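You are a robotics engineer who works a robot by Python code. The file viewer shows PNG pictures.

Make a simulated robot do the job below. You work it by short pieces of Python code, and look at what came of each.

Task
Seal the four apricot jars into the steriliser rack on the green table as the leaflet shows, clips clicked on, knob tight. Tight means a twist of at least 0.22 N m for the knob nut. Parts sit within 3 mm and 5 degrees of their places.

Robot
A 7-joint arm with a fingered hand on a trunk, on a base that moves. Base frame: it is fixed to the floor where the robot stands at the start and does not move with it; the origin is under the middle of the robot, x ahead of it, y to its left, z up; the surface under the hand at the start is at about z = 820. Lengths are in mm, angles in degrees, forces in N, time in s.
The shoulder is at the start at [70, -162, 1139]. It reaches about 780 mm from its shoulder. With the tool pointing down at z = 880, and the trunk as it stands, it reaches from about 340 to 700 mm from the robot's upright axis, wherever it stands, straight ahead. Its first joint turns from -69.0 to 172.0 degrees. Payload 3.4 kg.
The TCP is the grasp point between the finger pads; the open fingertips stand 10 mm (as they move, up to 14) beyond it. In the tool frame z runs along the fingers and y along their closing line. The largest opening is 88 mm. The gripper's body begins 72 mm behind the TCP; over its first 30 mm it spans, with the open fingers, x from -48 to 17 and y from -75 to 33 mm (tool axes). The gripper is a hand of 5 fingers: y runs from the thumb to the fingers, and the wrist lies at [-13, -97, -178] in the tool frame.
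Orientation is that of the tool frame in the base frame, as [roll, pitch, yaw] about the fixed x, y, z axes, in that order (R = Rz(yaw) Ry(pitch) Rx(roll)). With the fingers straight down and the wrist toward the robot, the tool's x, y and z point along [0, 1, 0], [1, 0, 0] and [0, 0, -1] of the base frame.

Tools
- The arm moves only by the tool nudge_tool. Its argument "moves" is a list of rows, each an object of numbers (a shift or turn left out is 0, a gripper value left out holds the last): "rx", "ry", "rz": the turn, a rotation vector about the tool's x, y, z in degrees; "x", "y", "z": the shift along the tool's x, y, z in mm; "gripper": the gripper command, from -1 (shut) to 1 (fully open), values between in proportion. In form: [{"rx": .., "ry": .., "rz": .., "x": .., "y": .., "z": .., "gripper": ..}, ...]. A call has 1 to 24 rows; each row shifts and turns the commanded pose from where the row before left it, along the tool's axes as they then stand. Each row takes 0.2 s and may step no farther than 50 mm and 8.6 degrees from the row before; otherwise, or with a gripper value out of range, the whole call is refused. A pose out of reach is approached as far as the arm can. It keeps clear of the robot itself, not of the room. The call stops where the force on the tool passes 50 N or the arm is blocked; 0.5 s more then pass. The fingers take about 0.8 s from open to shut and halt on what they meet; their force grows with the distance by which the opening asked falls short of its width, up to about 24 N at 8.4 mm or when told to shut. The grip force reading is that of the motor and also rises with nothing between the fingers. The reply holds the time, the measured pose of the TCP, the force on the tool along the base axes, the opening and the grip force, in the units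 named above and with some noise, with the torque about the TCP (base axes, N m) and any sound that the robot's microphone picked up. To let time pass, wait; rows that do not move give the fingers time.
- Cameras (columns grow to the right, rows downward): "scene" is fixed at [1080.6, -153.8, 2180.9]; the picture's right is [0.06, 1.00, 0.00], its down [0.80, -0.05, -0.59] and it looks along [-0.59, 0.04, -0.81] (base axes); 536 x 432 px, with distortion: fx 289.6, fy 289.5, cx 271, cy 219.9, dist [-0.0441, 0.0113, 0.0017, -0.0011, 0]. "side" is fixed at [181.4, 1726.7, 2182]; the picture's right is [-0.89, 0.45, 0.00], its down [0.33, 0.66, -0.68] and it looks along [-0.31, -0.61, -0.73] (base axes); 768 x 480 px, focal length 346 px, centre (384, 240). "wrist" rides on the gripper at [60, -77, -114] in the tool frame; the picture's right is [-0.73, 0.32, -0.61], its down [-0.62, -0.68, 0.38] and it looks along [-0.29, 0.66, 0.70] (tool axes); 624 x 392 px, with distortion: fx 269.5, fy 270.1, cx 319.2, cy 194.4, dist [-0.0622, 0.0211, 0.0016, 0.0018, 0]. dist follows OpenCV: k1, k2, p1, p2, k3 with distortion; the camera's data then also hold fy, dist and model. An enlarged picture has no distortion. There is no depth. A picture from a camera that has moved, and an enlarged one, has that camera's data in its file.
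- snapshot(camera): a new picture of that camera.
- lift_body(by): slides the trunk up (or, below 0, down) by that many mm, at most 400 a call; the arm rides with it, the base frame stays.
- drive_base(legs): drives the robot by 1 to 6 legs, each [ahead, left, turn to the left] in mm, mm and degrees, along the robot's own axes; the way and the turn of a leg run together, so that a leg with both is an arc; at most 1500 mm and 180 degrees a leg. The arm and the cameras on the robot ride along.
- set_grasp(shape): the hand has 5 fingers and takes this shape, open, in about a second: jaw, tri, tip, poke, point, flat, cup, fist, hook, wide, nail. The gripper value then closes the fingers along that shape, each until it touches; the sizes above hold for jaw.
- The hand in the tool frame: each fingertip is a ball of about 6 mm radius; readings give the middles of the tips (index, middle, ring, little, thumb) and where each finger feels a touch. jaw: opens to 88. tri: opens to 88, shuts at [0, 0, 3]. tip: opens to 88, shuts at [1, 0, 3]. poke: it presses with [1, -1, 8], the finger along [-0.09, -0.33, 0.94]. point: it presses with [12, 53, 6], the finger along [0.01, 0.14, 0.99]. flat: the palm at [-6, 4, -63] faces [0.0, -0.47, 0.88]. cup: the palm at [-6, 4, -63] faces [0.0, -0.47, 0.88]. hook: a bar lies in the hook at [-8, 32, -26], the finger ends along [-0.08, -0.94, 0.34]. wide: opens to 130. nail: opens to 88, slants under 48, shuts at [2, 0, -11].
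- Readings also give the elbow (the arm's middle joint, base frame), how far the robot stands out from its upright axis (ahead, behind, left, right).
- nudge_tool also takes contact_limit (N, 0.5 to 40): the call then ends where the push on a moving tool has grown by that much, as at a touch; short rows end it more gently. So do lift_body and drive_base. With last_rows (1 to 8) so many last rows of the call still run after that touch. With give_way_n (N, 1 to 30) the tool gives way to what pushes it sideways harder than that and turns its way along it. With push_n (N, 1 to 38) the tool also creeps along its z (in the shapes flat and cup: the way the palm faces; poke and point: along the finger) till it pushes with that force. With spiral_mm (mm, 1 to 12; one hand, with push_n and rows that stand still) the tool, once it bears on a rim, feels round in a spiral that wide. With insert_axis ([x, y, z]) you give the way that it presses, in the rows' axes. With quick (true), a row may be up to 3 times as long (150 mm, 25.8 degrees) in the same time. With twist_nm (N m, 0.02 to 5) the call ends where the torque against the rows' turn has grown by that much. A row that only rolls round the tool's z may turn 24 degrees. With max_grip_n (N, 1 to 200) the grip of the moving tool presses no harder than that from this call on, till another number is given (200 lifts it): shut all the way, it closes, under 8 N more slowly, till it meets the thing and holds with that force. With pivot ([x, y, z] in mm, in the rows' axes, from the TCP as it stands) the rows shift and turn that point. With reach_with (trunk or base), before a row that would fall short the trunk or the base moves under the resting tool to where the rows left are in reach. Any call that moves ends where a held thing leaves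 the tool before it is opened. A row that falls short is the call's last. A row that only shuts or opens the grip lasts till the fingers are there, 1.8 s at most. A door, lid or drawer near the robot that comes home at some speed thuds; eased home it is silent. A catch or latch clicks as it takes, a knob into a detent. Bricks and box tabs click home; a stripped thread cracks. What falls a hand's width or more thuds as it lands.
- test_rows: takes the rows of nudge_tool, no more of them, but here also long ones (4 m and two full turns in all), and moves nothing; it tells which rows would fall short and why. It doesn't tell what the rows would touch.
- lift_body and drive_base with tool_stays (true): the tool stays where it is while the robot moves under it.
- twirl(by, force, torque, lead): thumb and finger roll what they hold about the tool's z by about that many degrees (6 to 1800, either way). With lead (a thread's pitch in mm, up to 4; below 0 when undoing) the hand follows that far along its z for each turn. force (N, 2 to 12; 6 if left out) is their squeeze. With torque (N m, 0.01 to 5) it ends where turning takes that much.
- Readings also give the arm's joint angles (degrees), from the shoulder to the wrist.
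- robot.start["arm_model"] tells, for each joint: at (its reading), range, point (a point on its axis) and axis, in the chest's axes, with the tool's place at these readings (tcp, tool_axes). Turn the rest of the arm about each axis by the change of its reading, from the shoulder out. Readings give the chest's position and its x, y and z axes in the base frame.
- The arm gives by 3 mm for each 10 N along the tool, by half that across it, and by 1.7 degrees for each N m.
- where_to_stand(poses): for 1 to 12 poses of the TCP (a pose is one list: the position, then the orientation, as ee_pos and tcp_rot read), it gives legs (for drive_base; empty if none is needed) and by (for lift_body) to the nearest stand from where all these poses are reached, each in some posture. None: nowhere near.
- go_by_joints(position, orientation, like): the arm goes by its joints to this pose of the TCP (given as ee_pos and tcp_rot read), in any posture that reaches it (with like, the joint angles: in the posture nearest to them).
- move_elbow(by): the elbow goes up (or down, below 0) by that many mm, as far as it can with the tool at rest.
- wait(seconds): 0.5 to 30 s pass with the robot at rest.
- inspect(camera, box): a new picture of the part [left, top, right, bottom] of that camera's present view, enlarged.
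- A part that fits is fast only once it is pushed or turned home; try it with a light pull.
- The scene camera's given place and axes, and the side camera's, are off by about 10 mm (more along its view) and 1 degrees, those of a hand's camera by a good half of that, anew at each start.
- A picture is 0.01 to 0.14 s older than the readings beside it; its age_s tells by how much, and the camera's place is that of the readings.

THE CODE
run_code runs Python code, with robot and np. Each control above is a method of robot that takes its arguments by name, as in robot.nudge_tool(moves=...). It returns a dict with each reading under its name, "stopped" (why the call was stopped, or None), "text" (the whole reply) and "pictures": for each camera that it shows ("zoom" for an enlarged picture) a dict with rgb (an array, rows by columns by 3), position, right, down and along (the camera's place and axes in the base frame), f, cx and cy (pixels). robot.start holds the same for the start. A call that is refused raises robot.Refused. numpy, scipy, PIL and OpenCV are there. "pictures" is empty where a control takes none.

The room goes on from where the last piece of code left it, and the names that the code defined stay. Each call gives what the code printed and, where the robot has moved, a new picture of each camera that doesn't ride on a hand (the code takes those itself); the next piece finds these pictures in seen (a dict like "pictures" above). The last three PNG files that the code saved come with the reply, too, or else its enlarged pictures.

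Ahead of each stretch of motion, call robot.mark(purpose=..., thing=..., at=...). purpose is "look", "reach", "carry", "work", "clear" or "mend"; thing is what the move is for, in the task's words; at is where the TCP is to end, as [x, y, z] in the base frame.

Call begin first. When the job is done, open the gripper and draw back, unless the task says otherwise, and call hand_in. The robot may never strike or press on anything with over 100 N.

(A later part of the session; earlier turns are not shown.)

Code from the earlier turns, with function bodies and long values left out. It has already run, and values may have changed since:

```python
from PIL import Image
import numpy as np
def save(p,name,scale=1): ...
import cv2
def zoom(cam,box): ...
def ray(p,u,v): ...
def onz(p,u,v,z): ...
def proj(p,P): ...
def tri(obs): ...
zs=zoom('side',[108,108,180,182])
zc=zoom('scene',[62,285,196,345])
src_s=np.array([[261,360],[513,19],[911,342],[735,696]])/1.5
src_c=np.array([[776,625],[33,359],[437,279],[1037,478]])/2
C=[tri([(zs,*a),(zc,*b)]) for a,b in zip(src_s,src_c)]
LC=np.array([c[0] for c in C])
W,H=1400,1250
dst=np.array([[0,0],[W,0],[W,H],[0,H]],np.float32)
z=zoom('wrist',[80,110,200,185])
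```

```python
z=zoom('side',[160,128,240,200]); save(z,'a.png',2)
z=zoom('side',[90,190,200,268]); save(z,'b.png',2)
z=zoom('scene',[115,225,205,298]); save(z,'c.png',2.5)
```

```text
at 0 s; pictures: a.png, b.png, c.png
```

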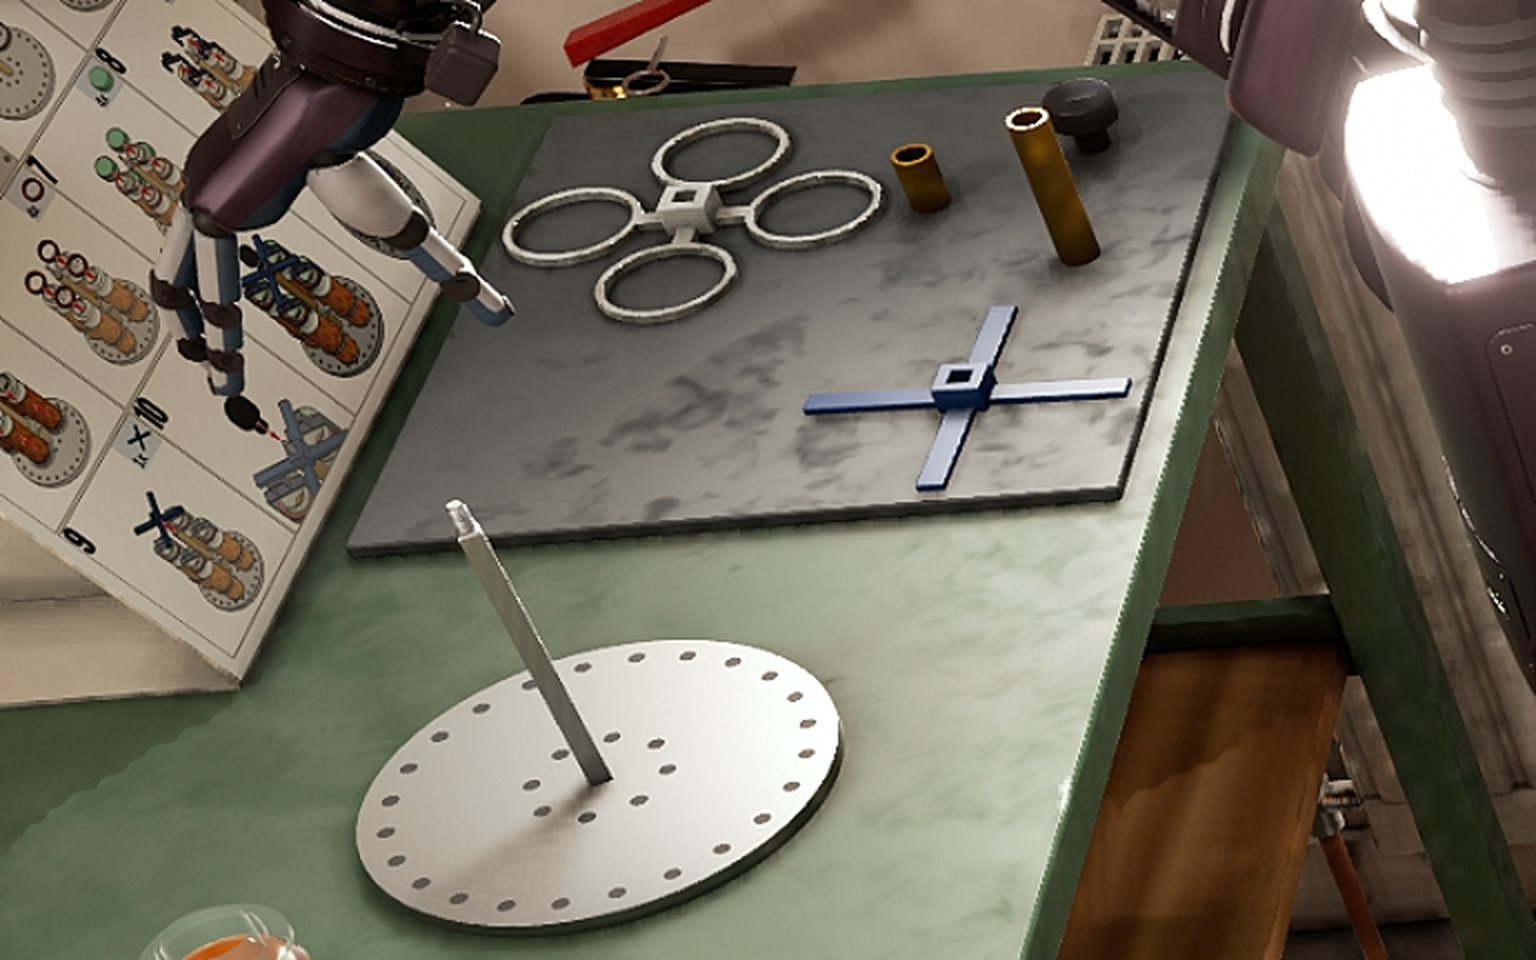

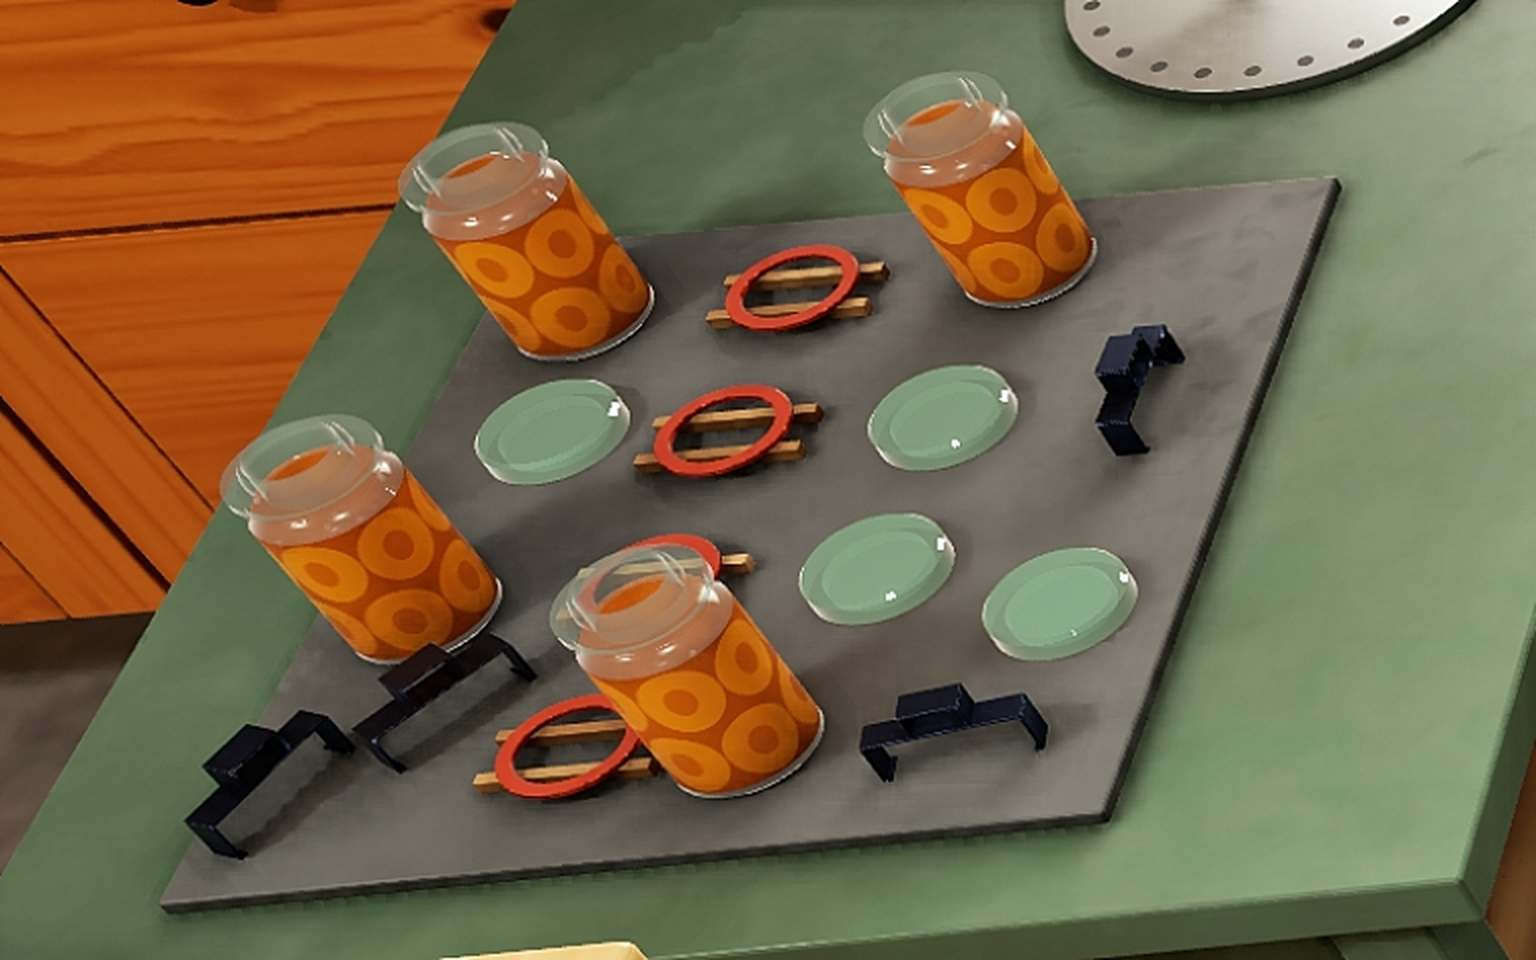

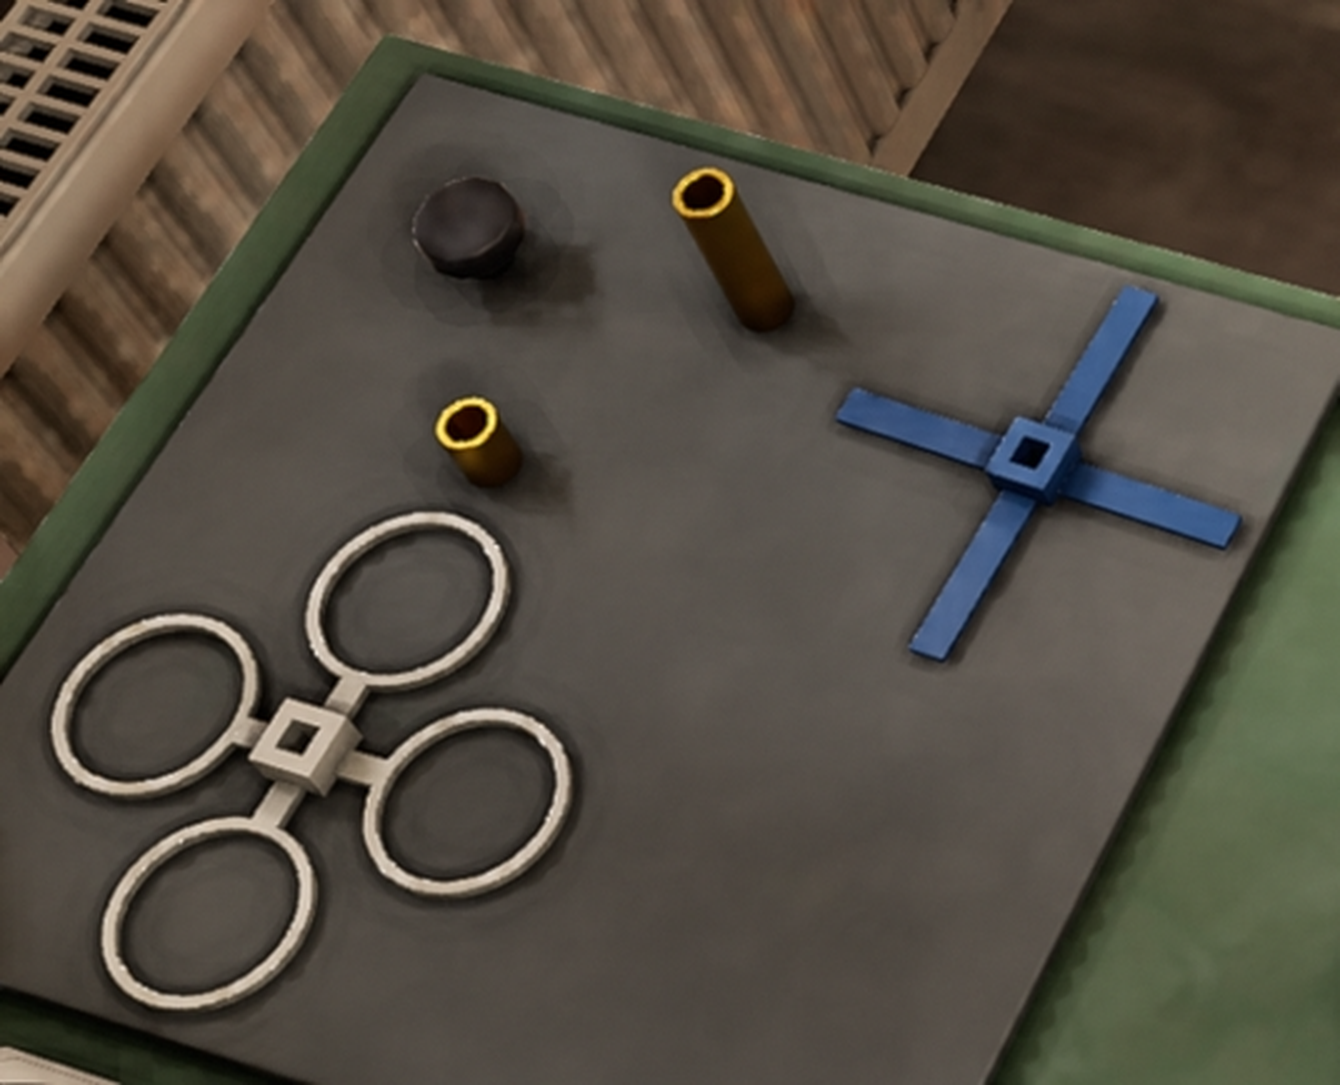

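```python
Z={}
Z['sc_plate']=zoom('scene',[183,256,272,328]); save(Z['sc_plate'],'a.png',2)
Z['sd_plate']=zoom('side',[130,150,258,230]); save(Z['sd_plate'],'b.png',1.5)
Z['w_plate']=zoom('wrist',[170,255,320,392]); save(Z['w_plate'],'c.png',2)
for k in Z: print(k,{a:b for a,b in Z[k].items() if a!='rgb'})
for i in range(5):
    p=robot.snapshot(camera='wrist'); print(p.keys() if i==0 else '',p['pictures']['wrist']['position'],p['pictures']['wrist']['along'],p.get('ee_pos'),p.get('tcp_rot'))
print(p['text'])
```

```text
sc_plate {'position': array([1080.6, -153.8, 2180.9]), 'right': array([0.0635, 0.998 , 0.    ]), 'down': array([ 0.8037, -0.0511, -0.5928]), 'along': array([-0.5916,  0.0376, -0.8053]), 'f': 1727.8, 'cx': 529.3, 'cy': -215.8, 'age_s': 0.118}
sd_plate {'position': array([ 181.4, 1726.7, 2182. ]), 'right': array([-0.8926,  0.4508,  0.    ]), 'down': array([ 0.3311,  0.6554, -0.6788]), 'along': array([-0.306 , -0.6059, -0.7343]), 'f': 2075.9, 'cx': 1524.0, 'cy': 540.0, 'age_s': 0.077}
w_plate {'position': array([ 423.3, -162.2, 1240.8]), 'right': array([ 0.3236, -0.7267,  0.6058]), 'down': array([-0.6814, -0.6232, -0.3836]), 'along': array([ 0.6565, -0.2888, -0.697 ]), 'f': 726.5, 'cx': 520.7, 'cy': -163.5, 'age_s': 0.024}
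dict_keys(['stopped', 'text', 'taken', 'pictures']) [ 423.3 -162.2 1240.8] [ 0.6565 -0.2888 -0.697 ] None None
 [ 423.3 -162.2 1240.8] [ 0.6565 -0.2888 -0.697 ] None None
 [ 423.3 -162.2 1240.8] [ 0.6565 -0.2888 -0.697 ] None None
 [ 423.3 -162.2 1240.8] [ 0.6565 -0.2888 -0.697 ] None None
 [ 423.3 -162.2 1240.8] [ 0.6565 -0.2888 -0.697 ] None None
taken
at 0 s; pictures: a.png, b.png, c.png
```

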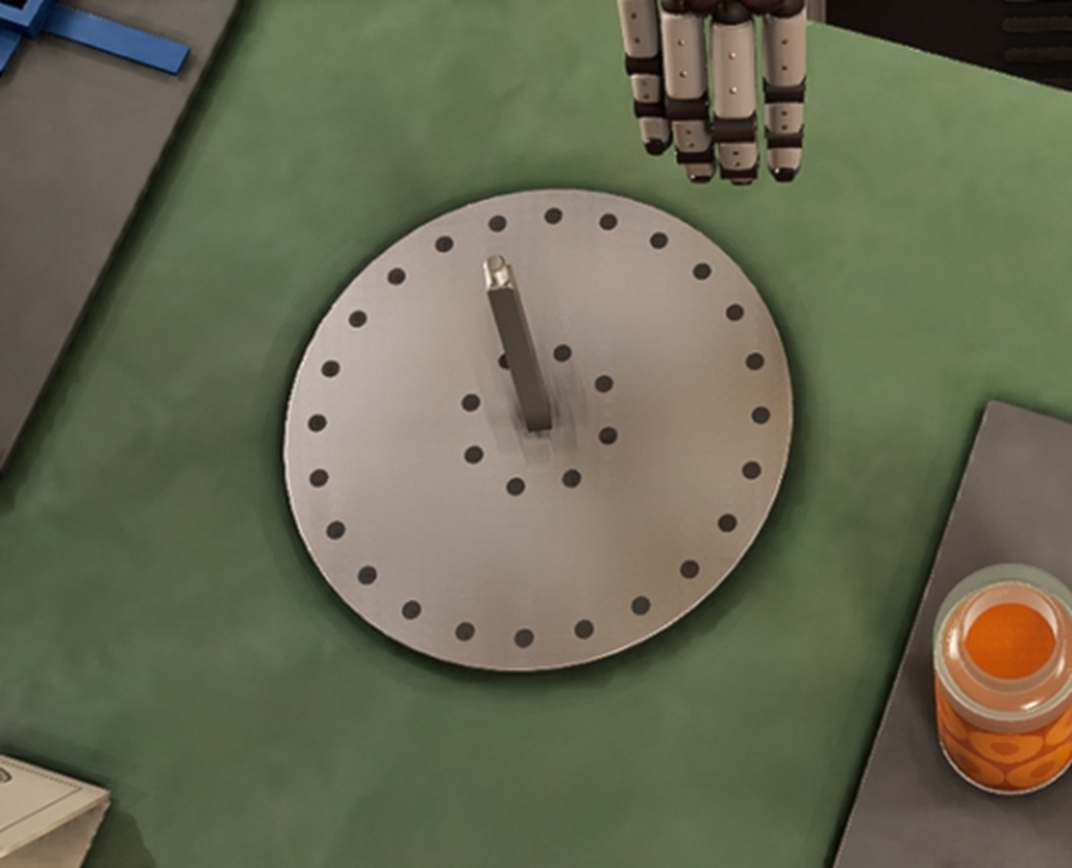

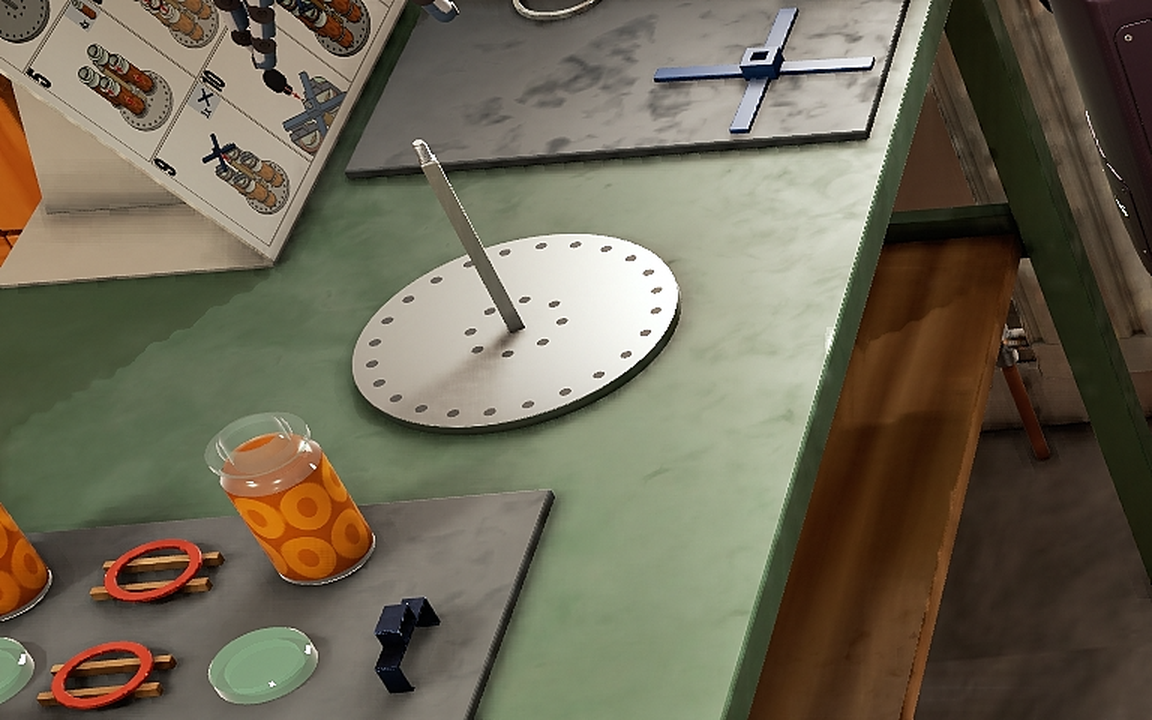

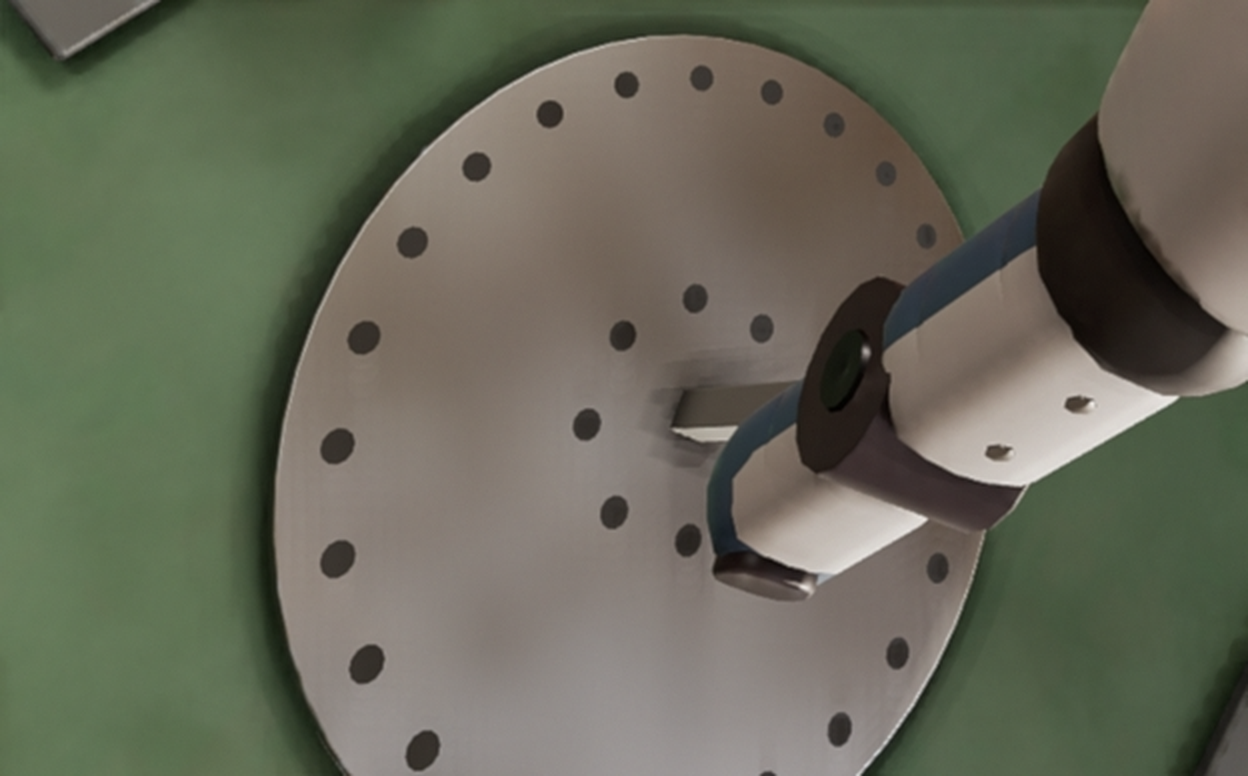

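```python
from scipy.spatial.transform import Rotation as Rot
from scipy.optimize import least_squares
from scipy import ndimage as ndi
def blob(p,u,v,r):
    g=p['rgb'].astype(float).mean(2)
    for it in range(3):
        x0,y0=int(round(u)),int(round(v))
        if x0-r<0 or y0-r<0 or x0+r+1>g.shape[1] or y0+r+1>g.shape[0]: return None
        s=g[y0-r:y0+r+1,x0-r:x0+r+1]
        bg=np.median(np.r_[s[0],s[-1],s[:,0],s[:,-1]]); lo=s.min()
        w=np.clip((bg-s)/(bg-lo+1e-6)*2-0.6,0,1)
        yy,xx=np.mgrid[-r:r+1,-r:r+1]
        if w.sum()<1: return None
        u=x0+(w*xx).sum()/w.sum(); v=y0+(w*yy).sum()/w.sum()
    return u,v
sc_o=np.array([[553,216],[608,221],[659,240],[702,271],[735,312],[755,361],[760,415],[751,470],[727,523],[689,569],[641,606],[584,629],[524,638],[465,631],[411,610],[367,575],[335,530],[319,478],[317,423],[331,369],[357,319],[396,276],[444,244],[497,223]])/2
P=np.array([onz(Z['sc_plate'],*blob(Z['sc_plate'],u,v,7),826) for u,v in sc_o])
c=P.mean(0); print(c, np.linalg.norm(P-c,axis=1).round(1), np.degrees(np.arctan2(*(P-c)[:,1::-1].T)).round(1))
sc_i=np.array([[562,353],[604,384],[608,435],[571,478],[516,486],[473,454],[471,402]])/2
Pi=np.array([onz(Z['sc_plate'],*blob(Z['sc_plate'],u,v,7),826) for u,v in sc_i]); print(np.linalg.norm(Pi-c,axis=1).round(1), np.degrees(np.arctan2(*(Pi-c)[:,1::-1].T)).round(1))
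sd=np.array([[575,244],[605,249],[631,258],[648,272],[656,290],[656,311],[645,332],[626,354],[599,375],[565,392],[528,404],[490,411],[453,413],[421,409],[395,398],[379,383],[372,363],[375,342],[387,320],[408,299],[436,280],[505,253],[542,245]])/1.5
P2=np.array([onz(Z['sd_plate'],*blob(Z['sd_plate'],u,v,7),826) for u,v in sd]); print(P2.round(1))
ww=np.array([[423,750],[366,664],[338,559],[337,446],[364,337],[412,242],[476,166],[549,113],[626,84],[701,78],[771,92],[833,125],[885,173],[926,236],[937,568],[897,653],[839,729]])/2
P3=np.array([onz(Z['w_plate'],*blob(Z['w_plate'],u,v,13),826) for u,v in ww]); print(P3.round(1))
Z['sc_R']=zoom('scene',[238,284,350,400]); save(Z['sc_R'],'a.png',2.5)
Z['sd_R']=zoom('side',[82,190,210,270]); save(Z['sd_R'],'b.png',2)
Z['sc_L']=zoom('scene',[98,222,214,316]); save(Z['sc_L'],'c.png',2.5)
```

```text
[ 505.77888018 -332.19760209  826.        ] [91.4 91.3 91.2 91.1 91.1 91.2 91.3 91.4 91.4 91.5 91.5 91.4 91.4 91.3
 91.2 91.2 91.2 91.2 91.4 91.4 91.5 91.6 91.6 91.5] [ 177.7  162.7  147.6  132.5  117.5  102.4   87.4   72.4   57.4   42.5
   27.6   12.7   -2.3  -17.3  -32.3  -47.4  -62.5  -77.5  -92.6 -107.6
 -122.5 -137.5 -152.4 -167.4]
[29.7 29.7 29.8 29.8 29.7 29.7 29.8] [ 162.6  117.5   72.3   27.8  -17.3  -62.5 -107.6]
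[[ 457.4 -432.4  826. ]
 [ 438.  -418.1  826. ]
 [ 424.2 -397.9  826. ]
 [ 415.2 -375.2  826. ]
 [ 412.8 -351.1  826. ]
 [ 416.2 -327.4  826. ]
 [ 426.  -304.8  826. ]
 [ 437.2 -273.6  826. ]
 [ 456.7 -252.9  826. ]
 [ 479.8 -243.9  826. ]
 [ 505.4 -248.2  826. ]
 [ 530.5 -263.   826. ]
 [ 552.7 -272.6  826. ]
 [ 571.5 -287.6  826. ]
 [ 585.7 -306.8  826. ]
 [ 594.6 -329.4  826. ]
 [ 597.2 -353.4  826. ]
 [ 593.7 -377.6  826. ]
 [ 586.4 -405.7  826. ]
 [ 572.2 -427.8  826. ]
 [ 552.  -444.7  826. ]
 [ 504.3 -458.1  826. ]
 [ 479.3 -445.7  826. ]]
Traceback (most recent call last):
  File "code8", line 25, in <module>
    P3=np.array([onz(Z['w_plate'],*blob(Z['w_plate'],u,v,13),826) for u,v in ww]); print(P3.round(1))
                 ~~~^^^^^^^^^^^^^^^^^^^^^^^^^^^^^^^^^^^^^^^^^^^^^
TypeError: Value after * must be an iterable, not NoneType
at 0 s; pictures: none, as the robot has not moved
```

```python
def blob(p,u,v,r):
    g=p['rgb'].astype(float).mean(2)
    x0,y0=int(round(u)),int(round(v))
    xa,ya=max(0,x0-r),max(0,y0-r)
    s=g[ya:y0+r+1,xa:x0+r+1]
    if s.size<9 or not(0<=x0<g.shape[1] and 0<=y0<g.shape[0]): return None
    bg=np.percentile(s,75); lo=np.median(g[max(0,y0-1):y0+2,max(0,x0-1):x0+2])
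    if bg-lo<12: return None
    lab,n=ndi.label(s<(bg+lo)/2); l=lab[y0-ya,x0-xa]
    if l==0: return None
    m=lab==l
    if m[0].any() or m[-1].any() or m[:,0].any() or m[:,-1].any(): return None
    w=np.clip((bg-s)/(bg-lo)*2-0.5,0,1)*ndi.binary_dilation(m)
    yy,xx=np.mgrid[:s.shape[0],:s.shape[1]]
    return xa+(w*xx).sum()/w.sum(), ya+(w*yy).sum()/w.sum()
B_sc=[blob(Z['sc_plate'],u,v,8) for u,v in np.r_[sc_o,sc_i]]
sd2=np.r_[sd,np.array([[524,299],[554,304],[562,321],[543,342],[507,353],[477,350],[470,331]])/1.5]
B_sd=[blob(Z['sd_plate'],u,v,7) for u,v in sd2]
ww2=np.r_[ww,np.array([[694,298],[761,328],[622,335],[586,424],[614,512]])/2]
B_w=[blob(Z['w_plate'],u,v,14) for u,v in ww2]
for k,B in (('sc_plate',B_sc),('sd_plate',B_sd),('w_plate',B_w)):
    P=np.array([onz(Z[k],*b,826) for b in B if b is not None])
    A=np.c_[2*P[:,:2],np.ones(len(P))]; big=np.linalg.norm(P-P.mean(0),axis=1)>0
    print(k,len(P),len(B))
    cc={'sc_plate':[505.8,-332.2],'sd_plate':[505,-352],'w_plate':[503,-330]}[k]
    for it in range(2):
        big=np.linalg.norm(P[:,:2]-cc,axis=1)>60
        s=np.linalg.lstsq(A[big],(P[big,:2]**2).sum(1),rcond=None)[0]; cc=s[:2]
    print(cc,np.linalg.norm(P[:,:2]-cc,axis=1).round(1), np.degrees(np.arctan2(P[:,1]-cc[1],P[:,0]-cc[0])).round(1))
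Z['sc_R']=zoom('scene',[238,284,350,400]); save(Z['sc_R'],'a.png',2.5)
Z['sd_R']=zoom('side',[82,190,210,270]); save(Z['sd_R'],'b.png',2)
Z['sc_L']=zoom('scene',[98,222,214,316]); save(Z['sc_L'],'c.png',2.5)
```

```text
sc_plate 31 31
[ 505.7593778  -332.22121574] [91.4 91.3 91.2 91.1 91.2 91.2 91.4 91.4 91.5 91.5 91.5 91.5 91.4 91.3
 91.2 91.2 91.2 91.2 91.3 91.4 91.5 91.6 91.5 91.4 29.7 29.7 29.9 29.9
 29.8 29.7 29.8] [ 177.7  162.6  147.6  132.5  117.5  102.4   87.4   72.4   57.5   42.5
   27.6   12.7   -2.3  -17.3  -32.3  -47.4  -62.4  -77.5  -92.6 -107.5
 -122.5 -137.5 -152.5 -167.4  162.5  117.4   72.4   27.8  -17.2  -62.4
 -107.6]
sd_plate 30 30
[ 504.93379597 -352.43113038] [93.2 93.  92.8 92.5 92.2 92.2 92.2 92.4 92.6 92.7 92.8 92.9 92.9 92.9
 92.8 92.6 92.4 92.3 92.3 92.3 92.3 93.  93.  30.2 30.  30.1 30.1 30.3
 30.5 29.9] [-120.7 -135.6 -150.6 -165.7  179.3  164.3  148.9  133.9  118.8  103.8
   88.9   74.1   59.    44.3   29.4   14.5   -0.7  -15.8  -30.9  -45.9
  -61.   -91.1 -106.  -106.1 -150.8  164.2  118.8   73.6   29.8  -15.6]
w_plate 22 22
[ 515.39341846 -334.56694237] [91.  91.  91.1 91.  91.  91.  91.  90.9 90.9 91.  91.  91.  91.1 91.1
 91.  90.9 90.9 29.6 29.7 29.7 29.7 29.7] [ 164.1  149.1  134.2  119.2  104.2   89.3   74.2   59.2   44.2   29.2
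   14.2   -0.9  -15.8  -30.8  -90.7 -105.8 -120.8   29.3  -15.8   74.1
  119.1  164.1]
at 0 s; pictures: a.png, b.png, c.png
```

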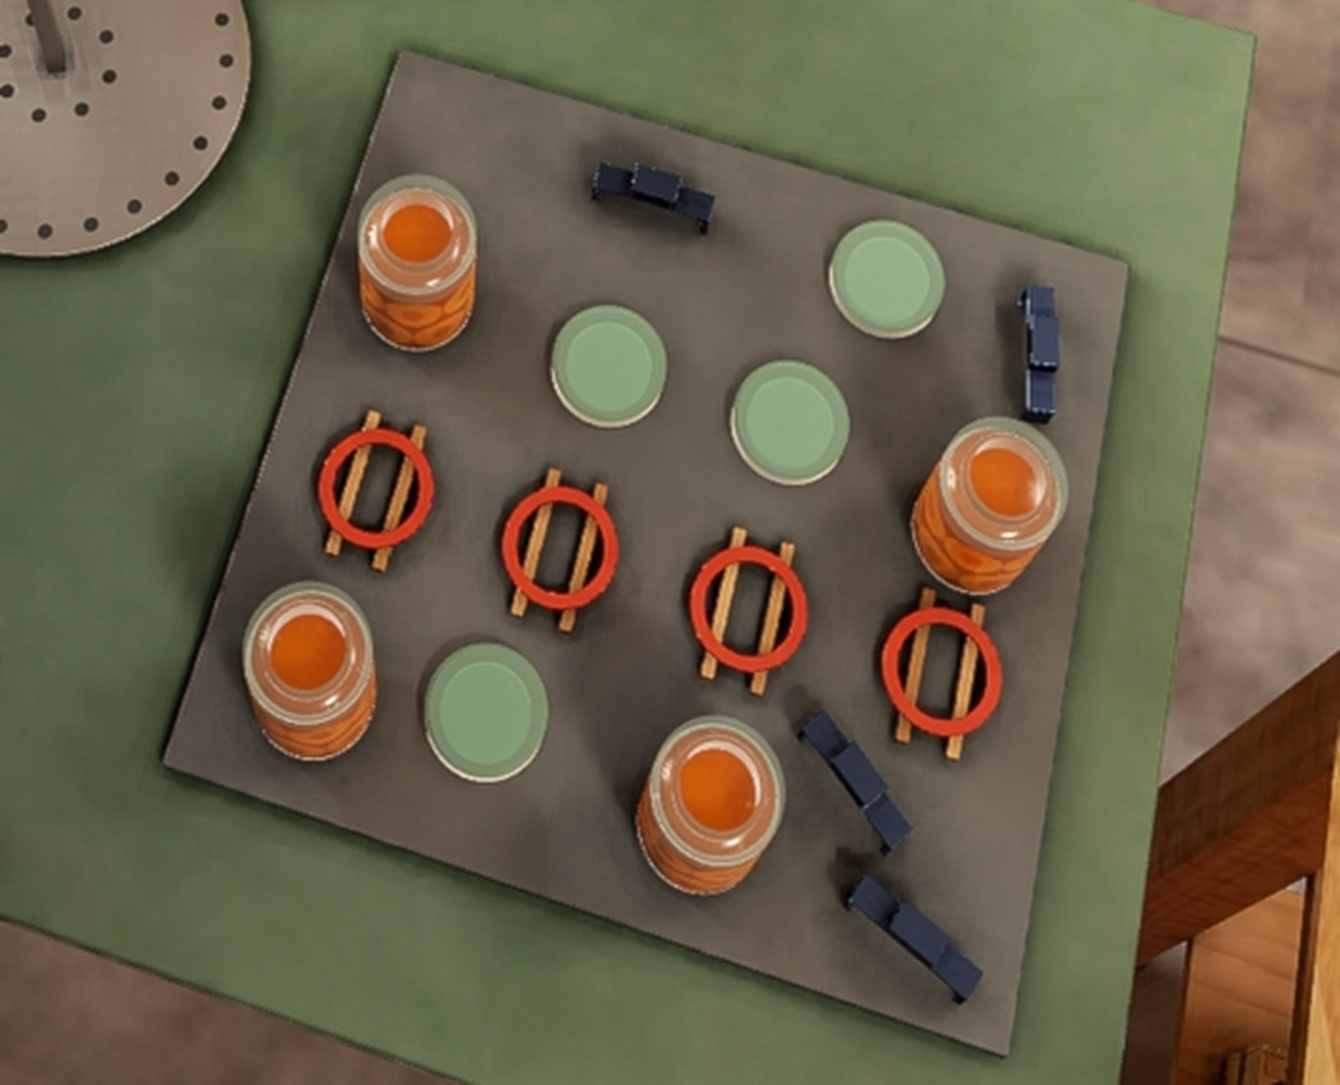

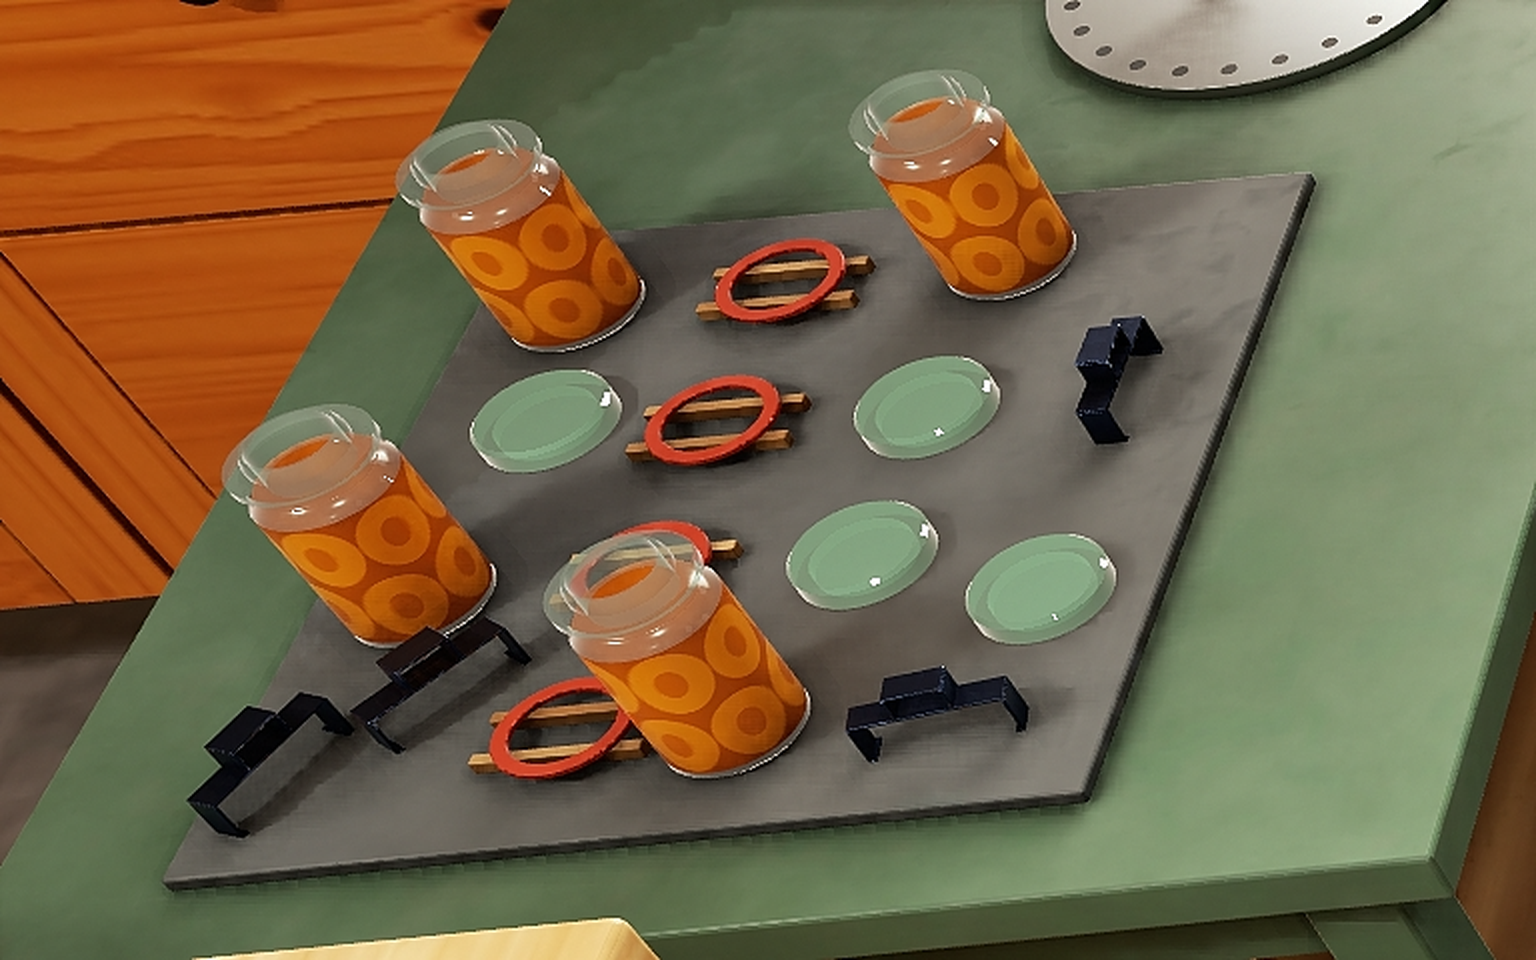

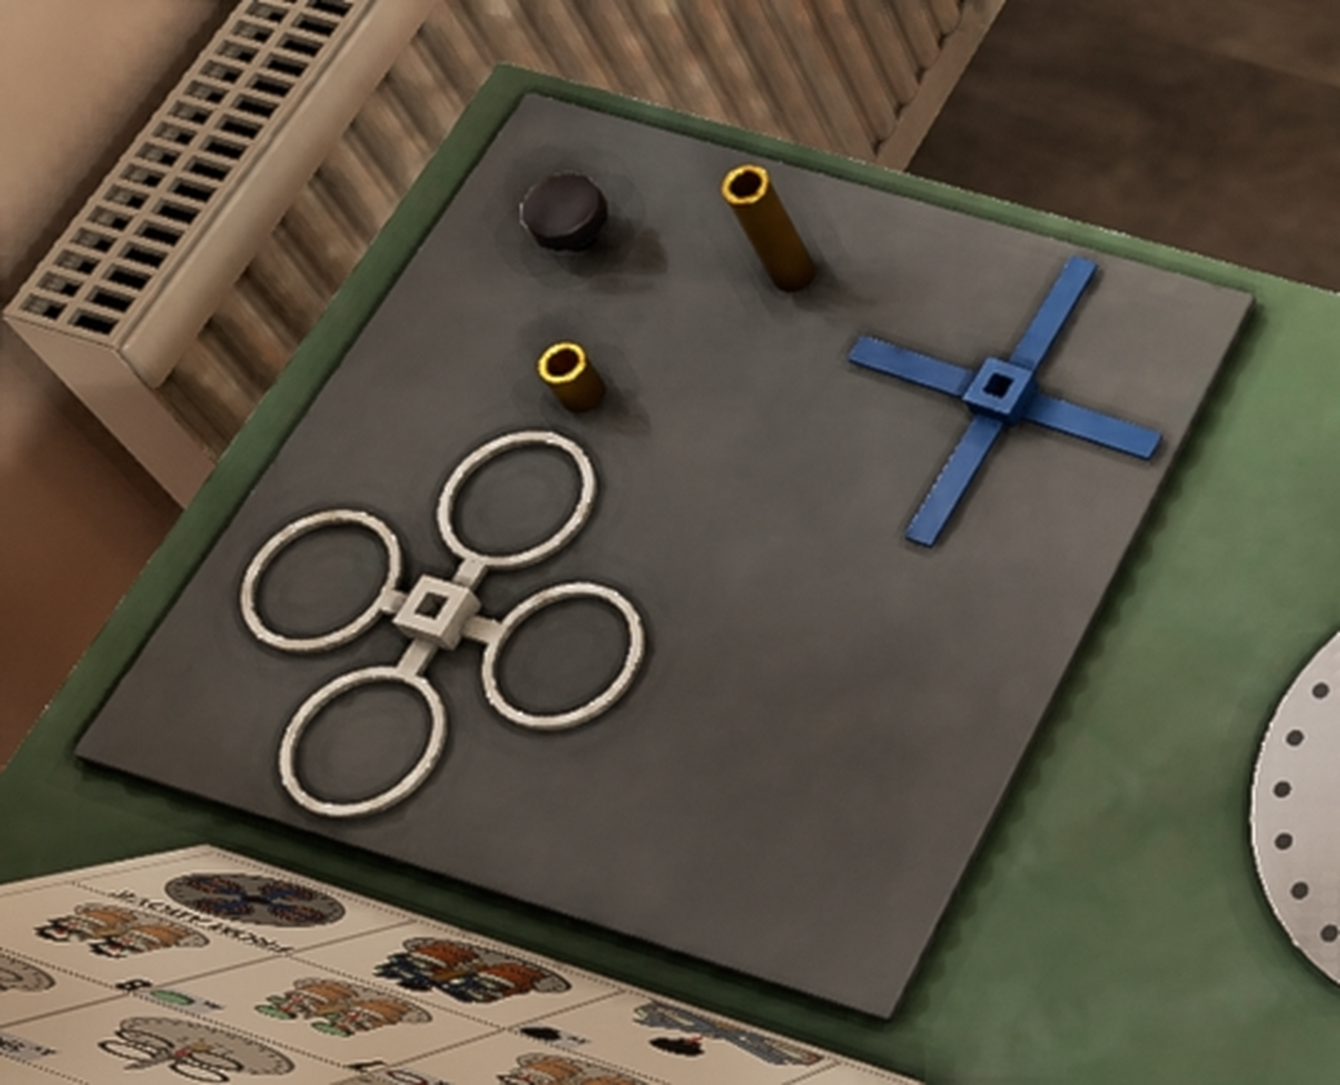

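```python
def Rm(rpy): return Rot.from_euler('xyz',rpy,degrees=True).as_matrix()
for i in range(4):
    r=robot.wait(seconds=0.5); p=robot.snapshot(camera='wrist')['pictures']['wrist']
    R=Rm(r['tcp_rot']); 
    print(r['ee_pos'],r['tcp_rot'],p['position'],(R.T@(p['position']-r['ee_pos'])).round(2),(R.T@p['along']).round(4),(R.T@p['right']).round(4),r['force'])
print(r['text'])
Z['w_c1']=zoom('wrist',[100,215,204,280]); save(Z['w_c1'],'a.png',1)
Z['w_c2']=zoom('wrist',[240,110,344,175]); save(Z['w_c2'],'b.png',1)
Z['w_c3']=zoom('wrist',[330,320,434,385]); save(Z['w_c3'],'c.png',1)
```

```text
[500.7, -222.1, 1127.5] [-179.9, -0.1, 90.0] [ 422.8 -161.8 1241.5] [  60.5   -78.1  -113.76] [-0.2892  0.6577  0.6954] [-0.7262  0.3225 -0.6071] [-0.5, 0.4, 0.1]
[500.8, -222.1, 1127.4] [-179.9, -0.1, 90.0] [ 422.8 -161.8 1241.4] [  60.5   -78.2  -113.76] [-0.2894  0.6577  0.6954] [-0.7261  0.3225 -0.6072] [-0.5, 1.0, -0.2]
[500.8, -222.1, 1127.4] [-179.9, -0.1, 90.0] [ 422.8 -161.8 1241.4] [  60.5   -78.2  -113.76] [-0.2893  0.6577  0.6955] [-0.7261  0.3226 -0.6072] [0.6, -0.4, 0.9]
[500.8, -222.1, 1127.4] [-179.9, -0.1, 90.0] [ 422.8 -161.8 1241.4] [  60.5   -78.2  -113.76] [-0.2894  0.6577  0.6955] [-0.7261  0.3226 -0.6072] [-0.2, 0.1, 0.6]
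t: 2.0
ee_pos: [500.8, -222.1, 1127.4]
tcp_rot: [-179.9, -0.1, 90.0]
force: [-0.2, 0.1, 0.6]
mean force: [-0.04, -0.06, 0.14]
ft_torque: [-0.02, 0.01, -0.04]
gripper_width: 87.6
grasp_force: 0.0
shape: jaw
fingertips: [[5.1, 48.9, 1.2], [-8.6, 49.1, 2.5], [-23.5, 50.2, 0.4], [-35.9, 48.3, -15.5], [1.0, -49.5, 0.5]]
joint angles: [120.8, 59.2, -95.4, 108.8, -96.5, 80.9, -129.7]
elbow: [227.6, -411.9, 1231.0]
trunk travel left (down, up): [-625.0, 315.0]
robot x, y, heading: [1.1, -3.1, -0.2]
stands out: [565.0, 261.0, 261.0, 481.0]
chest position: [-0.1, -2.1, 1139.0]
chest axes: [[1.0, 0.0, -0.0006], [0.0, 1.0, 0.002], [0.0006, -0.002, 1.0]]
at 2 s; pictures: scene, side, a.png, b.png, c.png
```

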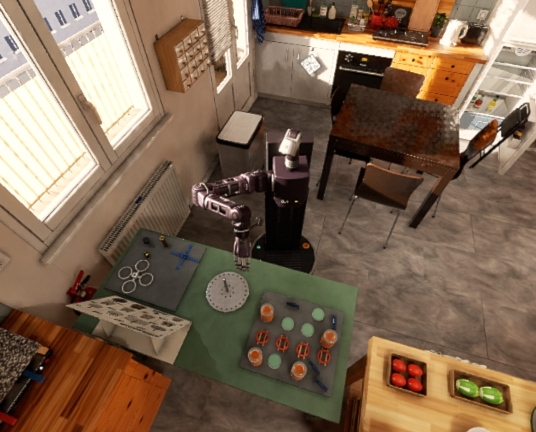

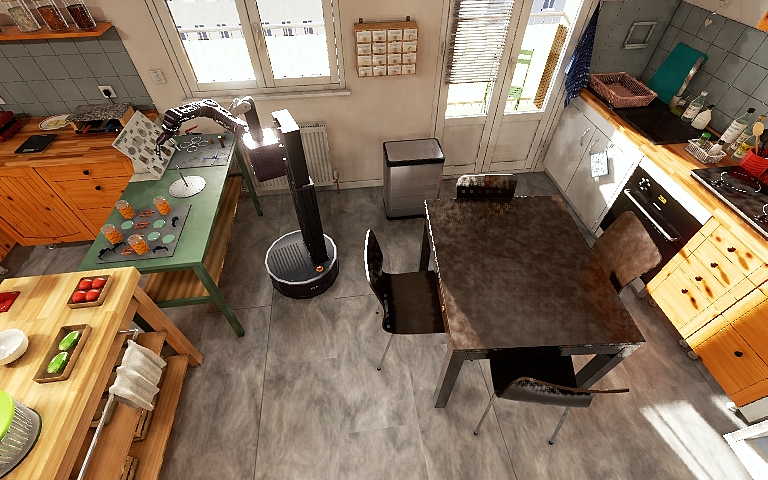

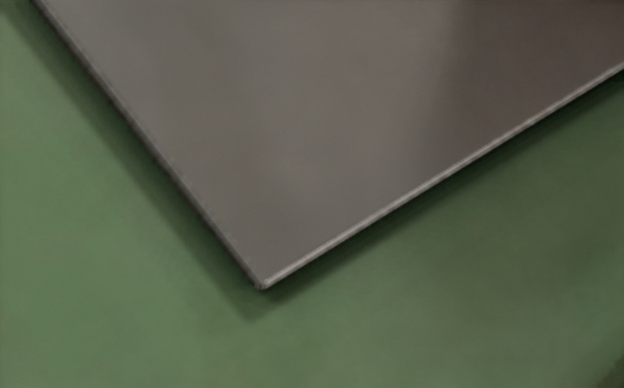

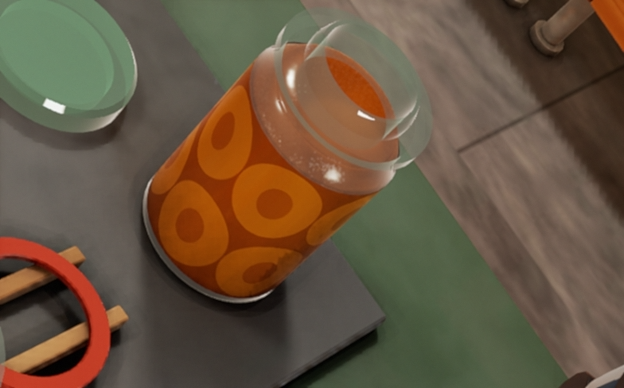

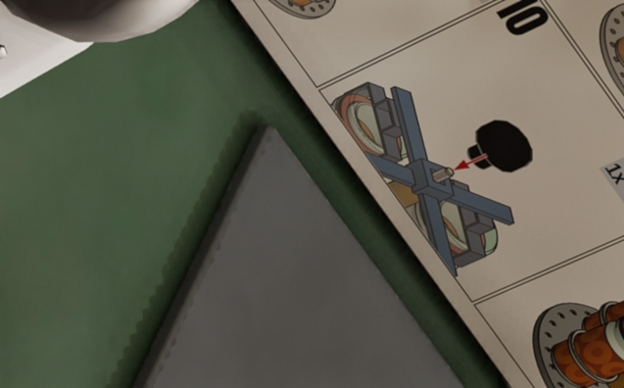

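```python
CAL={'scene':np.zeros(6),'side':np.zeros(6),'wrist':np.zeros(6)}
def camname(p):
    if np.allclose(p['position'],[1080.6,-153.8,2180.9],atol=.5): return 'scene'
    if np.allclose(p['position'],[181.4,1726.7,2182],atol=.5): return 'side'
    return 'wrist'
def cam_frame(p):
    A=np.c_[p['right'],p['down'],p['along']]; U,_,Vt=np.linalg.svd(A); return U@Vt
def cor(p,cal=None,extra=None):
    d=(cal or CAL)[camname(p)]; A=cam_frame(p)
    q=dict(p); pos=np.array(p['position'])+A@d[:3]; A2=A@Rot.from_rotvec(d[3:],degrees=True).as_matrix()
    if extra is not None:
        pos=pos+extra[:3]; A2=Rot.from_rotvec(extra[3:],degrees=True).as_matrix()@A2
    q['position']=pos; q['right'],q['down'],q['along']=A2.T; q['cam']=camname(p)
    return q
def lite(p): return {k:v for k,v in p.items() if k!='rgb'}
OBS=[] # (pic, id, u, v, sigma_px)
def addholes(k,B,cc,a0):
    for b in B:
        if b is None: continue
        P=onz(Z[k],*b,826); d=P[:2]-cc; a=np.degrees(np.arctan2(d[1],d[0]))-a0
        if np.linalg.norm(d)>60: OBS.append((lite(Z[k]),('ho',int(round(a/15))%24),*b,0.3))
        else: OBS.append((lite(Z[k]),('hi',int(round(a/45))%8),*b,0.3))
addholes('sc_plate',B_sc,np.array([505.8,-332.2]),-17.3); addholes('sd_plate',B_sd,np.array([504.9,-352.4]),-15.8); addholes('w_plate',B_w,np.array([515.4,-334.6]),-15.8)
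def ao(k,id,u,v,s,sig=1.0): OBS.append((lite(Z[k]),id,(u+.5)/s-.5,(v+.5)/s-.5,sig))
# right tray corners: (sx,sy) in tray axes
ao('sc_R',('R',-1,-1),401,51,2.5);ao('sc_R',('R',-1,1),1128,263,2.5);ao('sc_R',('R',1,1),1008,1053,2.5);ao('sc_R',('R',1,-1),163,763,2.5)
ao('sd_R',('R',-1,-1),1310,173,2);ao('sd_R',('R',-1,1),1084,793,2);ao('sd_R',('R',1,1),163,882,2)
ao('w_c1',('R',-1,-1),263,287,1,3);ao('w_c2',('R',1,-1),384,317,1,3)
ao('sc_L',('L',-1,-1),531,94,2.5);ao('sc_L',('L',-1,1),1254,295,2.5);ao('sc_L',('L',1,1),890,1015,2.5);ao('sc_L',('L',1,-1),75,753,2.5)
ao('sd_plate',('L',1,1),346,171,1.5);ao('sd_plate',('L',-1,1),866,131,1.5)
ao('w_c3',('L',1,1),269,125,1,4)
ao('sc_plate',('P','tip'),497,263,2);ao('sd_plate',('P','tip'),418,143,1.5)
for i,(a,b) in enumerate(zip(src_s,src_c)):
    OBS.append((lite(zs),('P','lf%d'%i),*a,1.5)); OBS.append((lite(zc),('P','lf%d'%i),*b,1.5))
M={'plate':np.array([510,-335,826,-16,91,29.7]),'R':np.array([680,-20,-16,170,190.]),'L':np.array([400,-700,-16,180,180.]),'zt':np.array([826.]),
   'tip':np.array([510,-335,970.]),**{'lf%d'%i:LC[i].copy() for i in range(4)}}
def Rz2(a): a=np.radians(a); return np.array([[np.cos(a),-np.sin(a)],[np.sin(a),np.cos(a)]])
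def pt(id,M):
    if id[0] in('ho','hi'):
        x,y,z,a,r1,r2=M['plate']; r,st=(r1,15) if id[0]=='ho' else (r2,45); t=np.radians(a+st*id[1])
        return np.array([x+r*np.cos(t),y+r*np.sin(t),z])
    if id[0] in 'RL':
        x,y,a,w,h=M[id[0]]; return np.r_[np.array([x,y])+Rz2(a)@[id[1]*w,id[2]*h],M['zt'][0]]
    if id[0]=='F': return np.array(id[1])
    return M[id[1]]
def bundle(verbose=True,pose_sig=(0.4,0.08)):
    keys=list(M); cams=list(CAL)
    poses=[]
    for o in OBS:
        if camname(o[0])=='wrist':
            k=tuple(np.round(o[0]['position']/3))
            if not any(np.linalg.norm(np.array(q)-o[0]['position'])<2 for q in poses): poses.append(tuple(o[0]['position']))
    def pid(p): return int(np.argmin([np.linalg.norm(np.array(q)-p['position']) for q in poses]))
    groups={}
    for o in OBS: groups.setdefault((tuple(o[0]['position']),o[0]['f'],o[0]['cx'],o[0]['cy']),[]).append(o)
    x0=np.concatenate([CAL[c] for c in cams]+[M[k] for k in keys]+[np.zeros(6*len(poses))])
    def unpack(x):
        cal={c:x[6*i:6*i+6] for i,c in enumerate(cams)}; m={}; j=18
        for k in keys: m[k]=x[j:j+len(M[k])]; j+=len(M[k])
        return cal,m,x[j:].reshape(-1,6)
    def res(x,show=False):
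        cal,m,ex=unpack(x); out=[]
        for g in groups.values():
            p=g[0][0]; q=cor(p,cal,ex[pid(p)] if camname(p)=='wrist' else None)
            e=proj(q,np.array([pt(o[1],m) for o in g]))-np.array([o[2:4] for o in g])
            if show: print(camname(p),len(g),'rms',np.sqrt((e**2).mean()).round(2),[(o[1],ee.round(1).tolist()) for o,ee in zip(g,e) if np.abs(ee).max()>2*o[4]])
            out.append((e/np.array([o[4] for o in g])[:,None]).ravel())
        for c in cams:
            s=np.array([7,7,12,.7,.7,.7])*(0.5 if c=='wrist' else 1); out.append(cal[c]/s)
        out.append((m['tip'][:2]-m['plate'][:2])/0.3)
        out.append((ex/np.repeat(pose_sig,3)).ravel())
        out.append([(m['zt'][0]-826)/8])
        return np.concatenate(out)
    s=least_squares(res,x0,loss='soft_l1',f_scale=2,x_scale='jac')
    cal,m,ex=unpack(s.x); CAL.update(cal); M.update(m)
    if verbose:
        res(s.x,True); sd=np.sqrt(np.diag(np.linalg.pinv(s.jac.T@s.jac))); c2,m2,_=unpack(sd)
        for c in cams: print(c,CAL[c].round(2),c2[c].round(2))
        for k in keys: print(k,M[k].round(2),m2[k].round(2))
        print(ex.round(2))
np.set_printoptions(suppress=True,linewidth=160)
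bundle()
```

```text
scene 32 rms 0.14 []
side 33 rms 0.1 []
wrist 22 rms 0.05 []
scene 4 rms 0.42 []
side 3 rms 0.32 []
wrist 1 rms 0.69 []
wrist 1 rms 1.01 []
scene 4 rms 0.38 []
wrist 1 rms 1.32 []
side 4 rms 0.62 []
scene 4 rms 0.83 []
scene [-1.43 -4.3  -8.77 -0.21 -0.34 -1.44] [4.24 4.5  6.29 0.1  0.15 0.18]
side [-1.09  2.42  8.52 -0.31 -0.23  0.  ] [6.08 4.81 9.17 0.06 0.14 0.15]
wrist [ 0.07 -0.66 -1.2  -0.2  -0.09  0.14] [3.07 3.18 4.3  0.16 0.14 0.17]
plate [ 514.   -334.97  822.91  -15.99   91.75   29.91] [4.14 3.68 4.16 0.2  0.42 0.15]
R [750.32 -20.57 -19.15 183.65 198.61] [4.16 3.28 0.22 0.91 0.99]
L [ 367.89 -709.52  -19.17  183.4   197.96] [4.94 4.9  0.24 0.96 1.16]
zt [821.44] [4.17]
tip [ 513.97 -334.87  973.92] [4.15 3.69 3.93]
lf0 [ 801.75 -545.5  1077.16] [4.94 4.59 3.98]
lf1 [ 660.54 -939.92 1077.59] [5.62 6.07 4.12]
lf2 [ 520.28 -888.16  819.6 ] [5.47 6.04 4.79]
lf3 [ 660.33 -494.77  817.13] [4.74 4.63 4.75]
[[ 0.    0.01  0.01  0.    0.01 -0.01]]
at 2 s; pictures: none, as the robot has not moved
```

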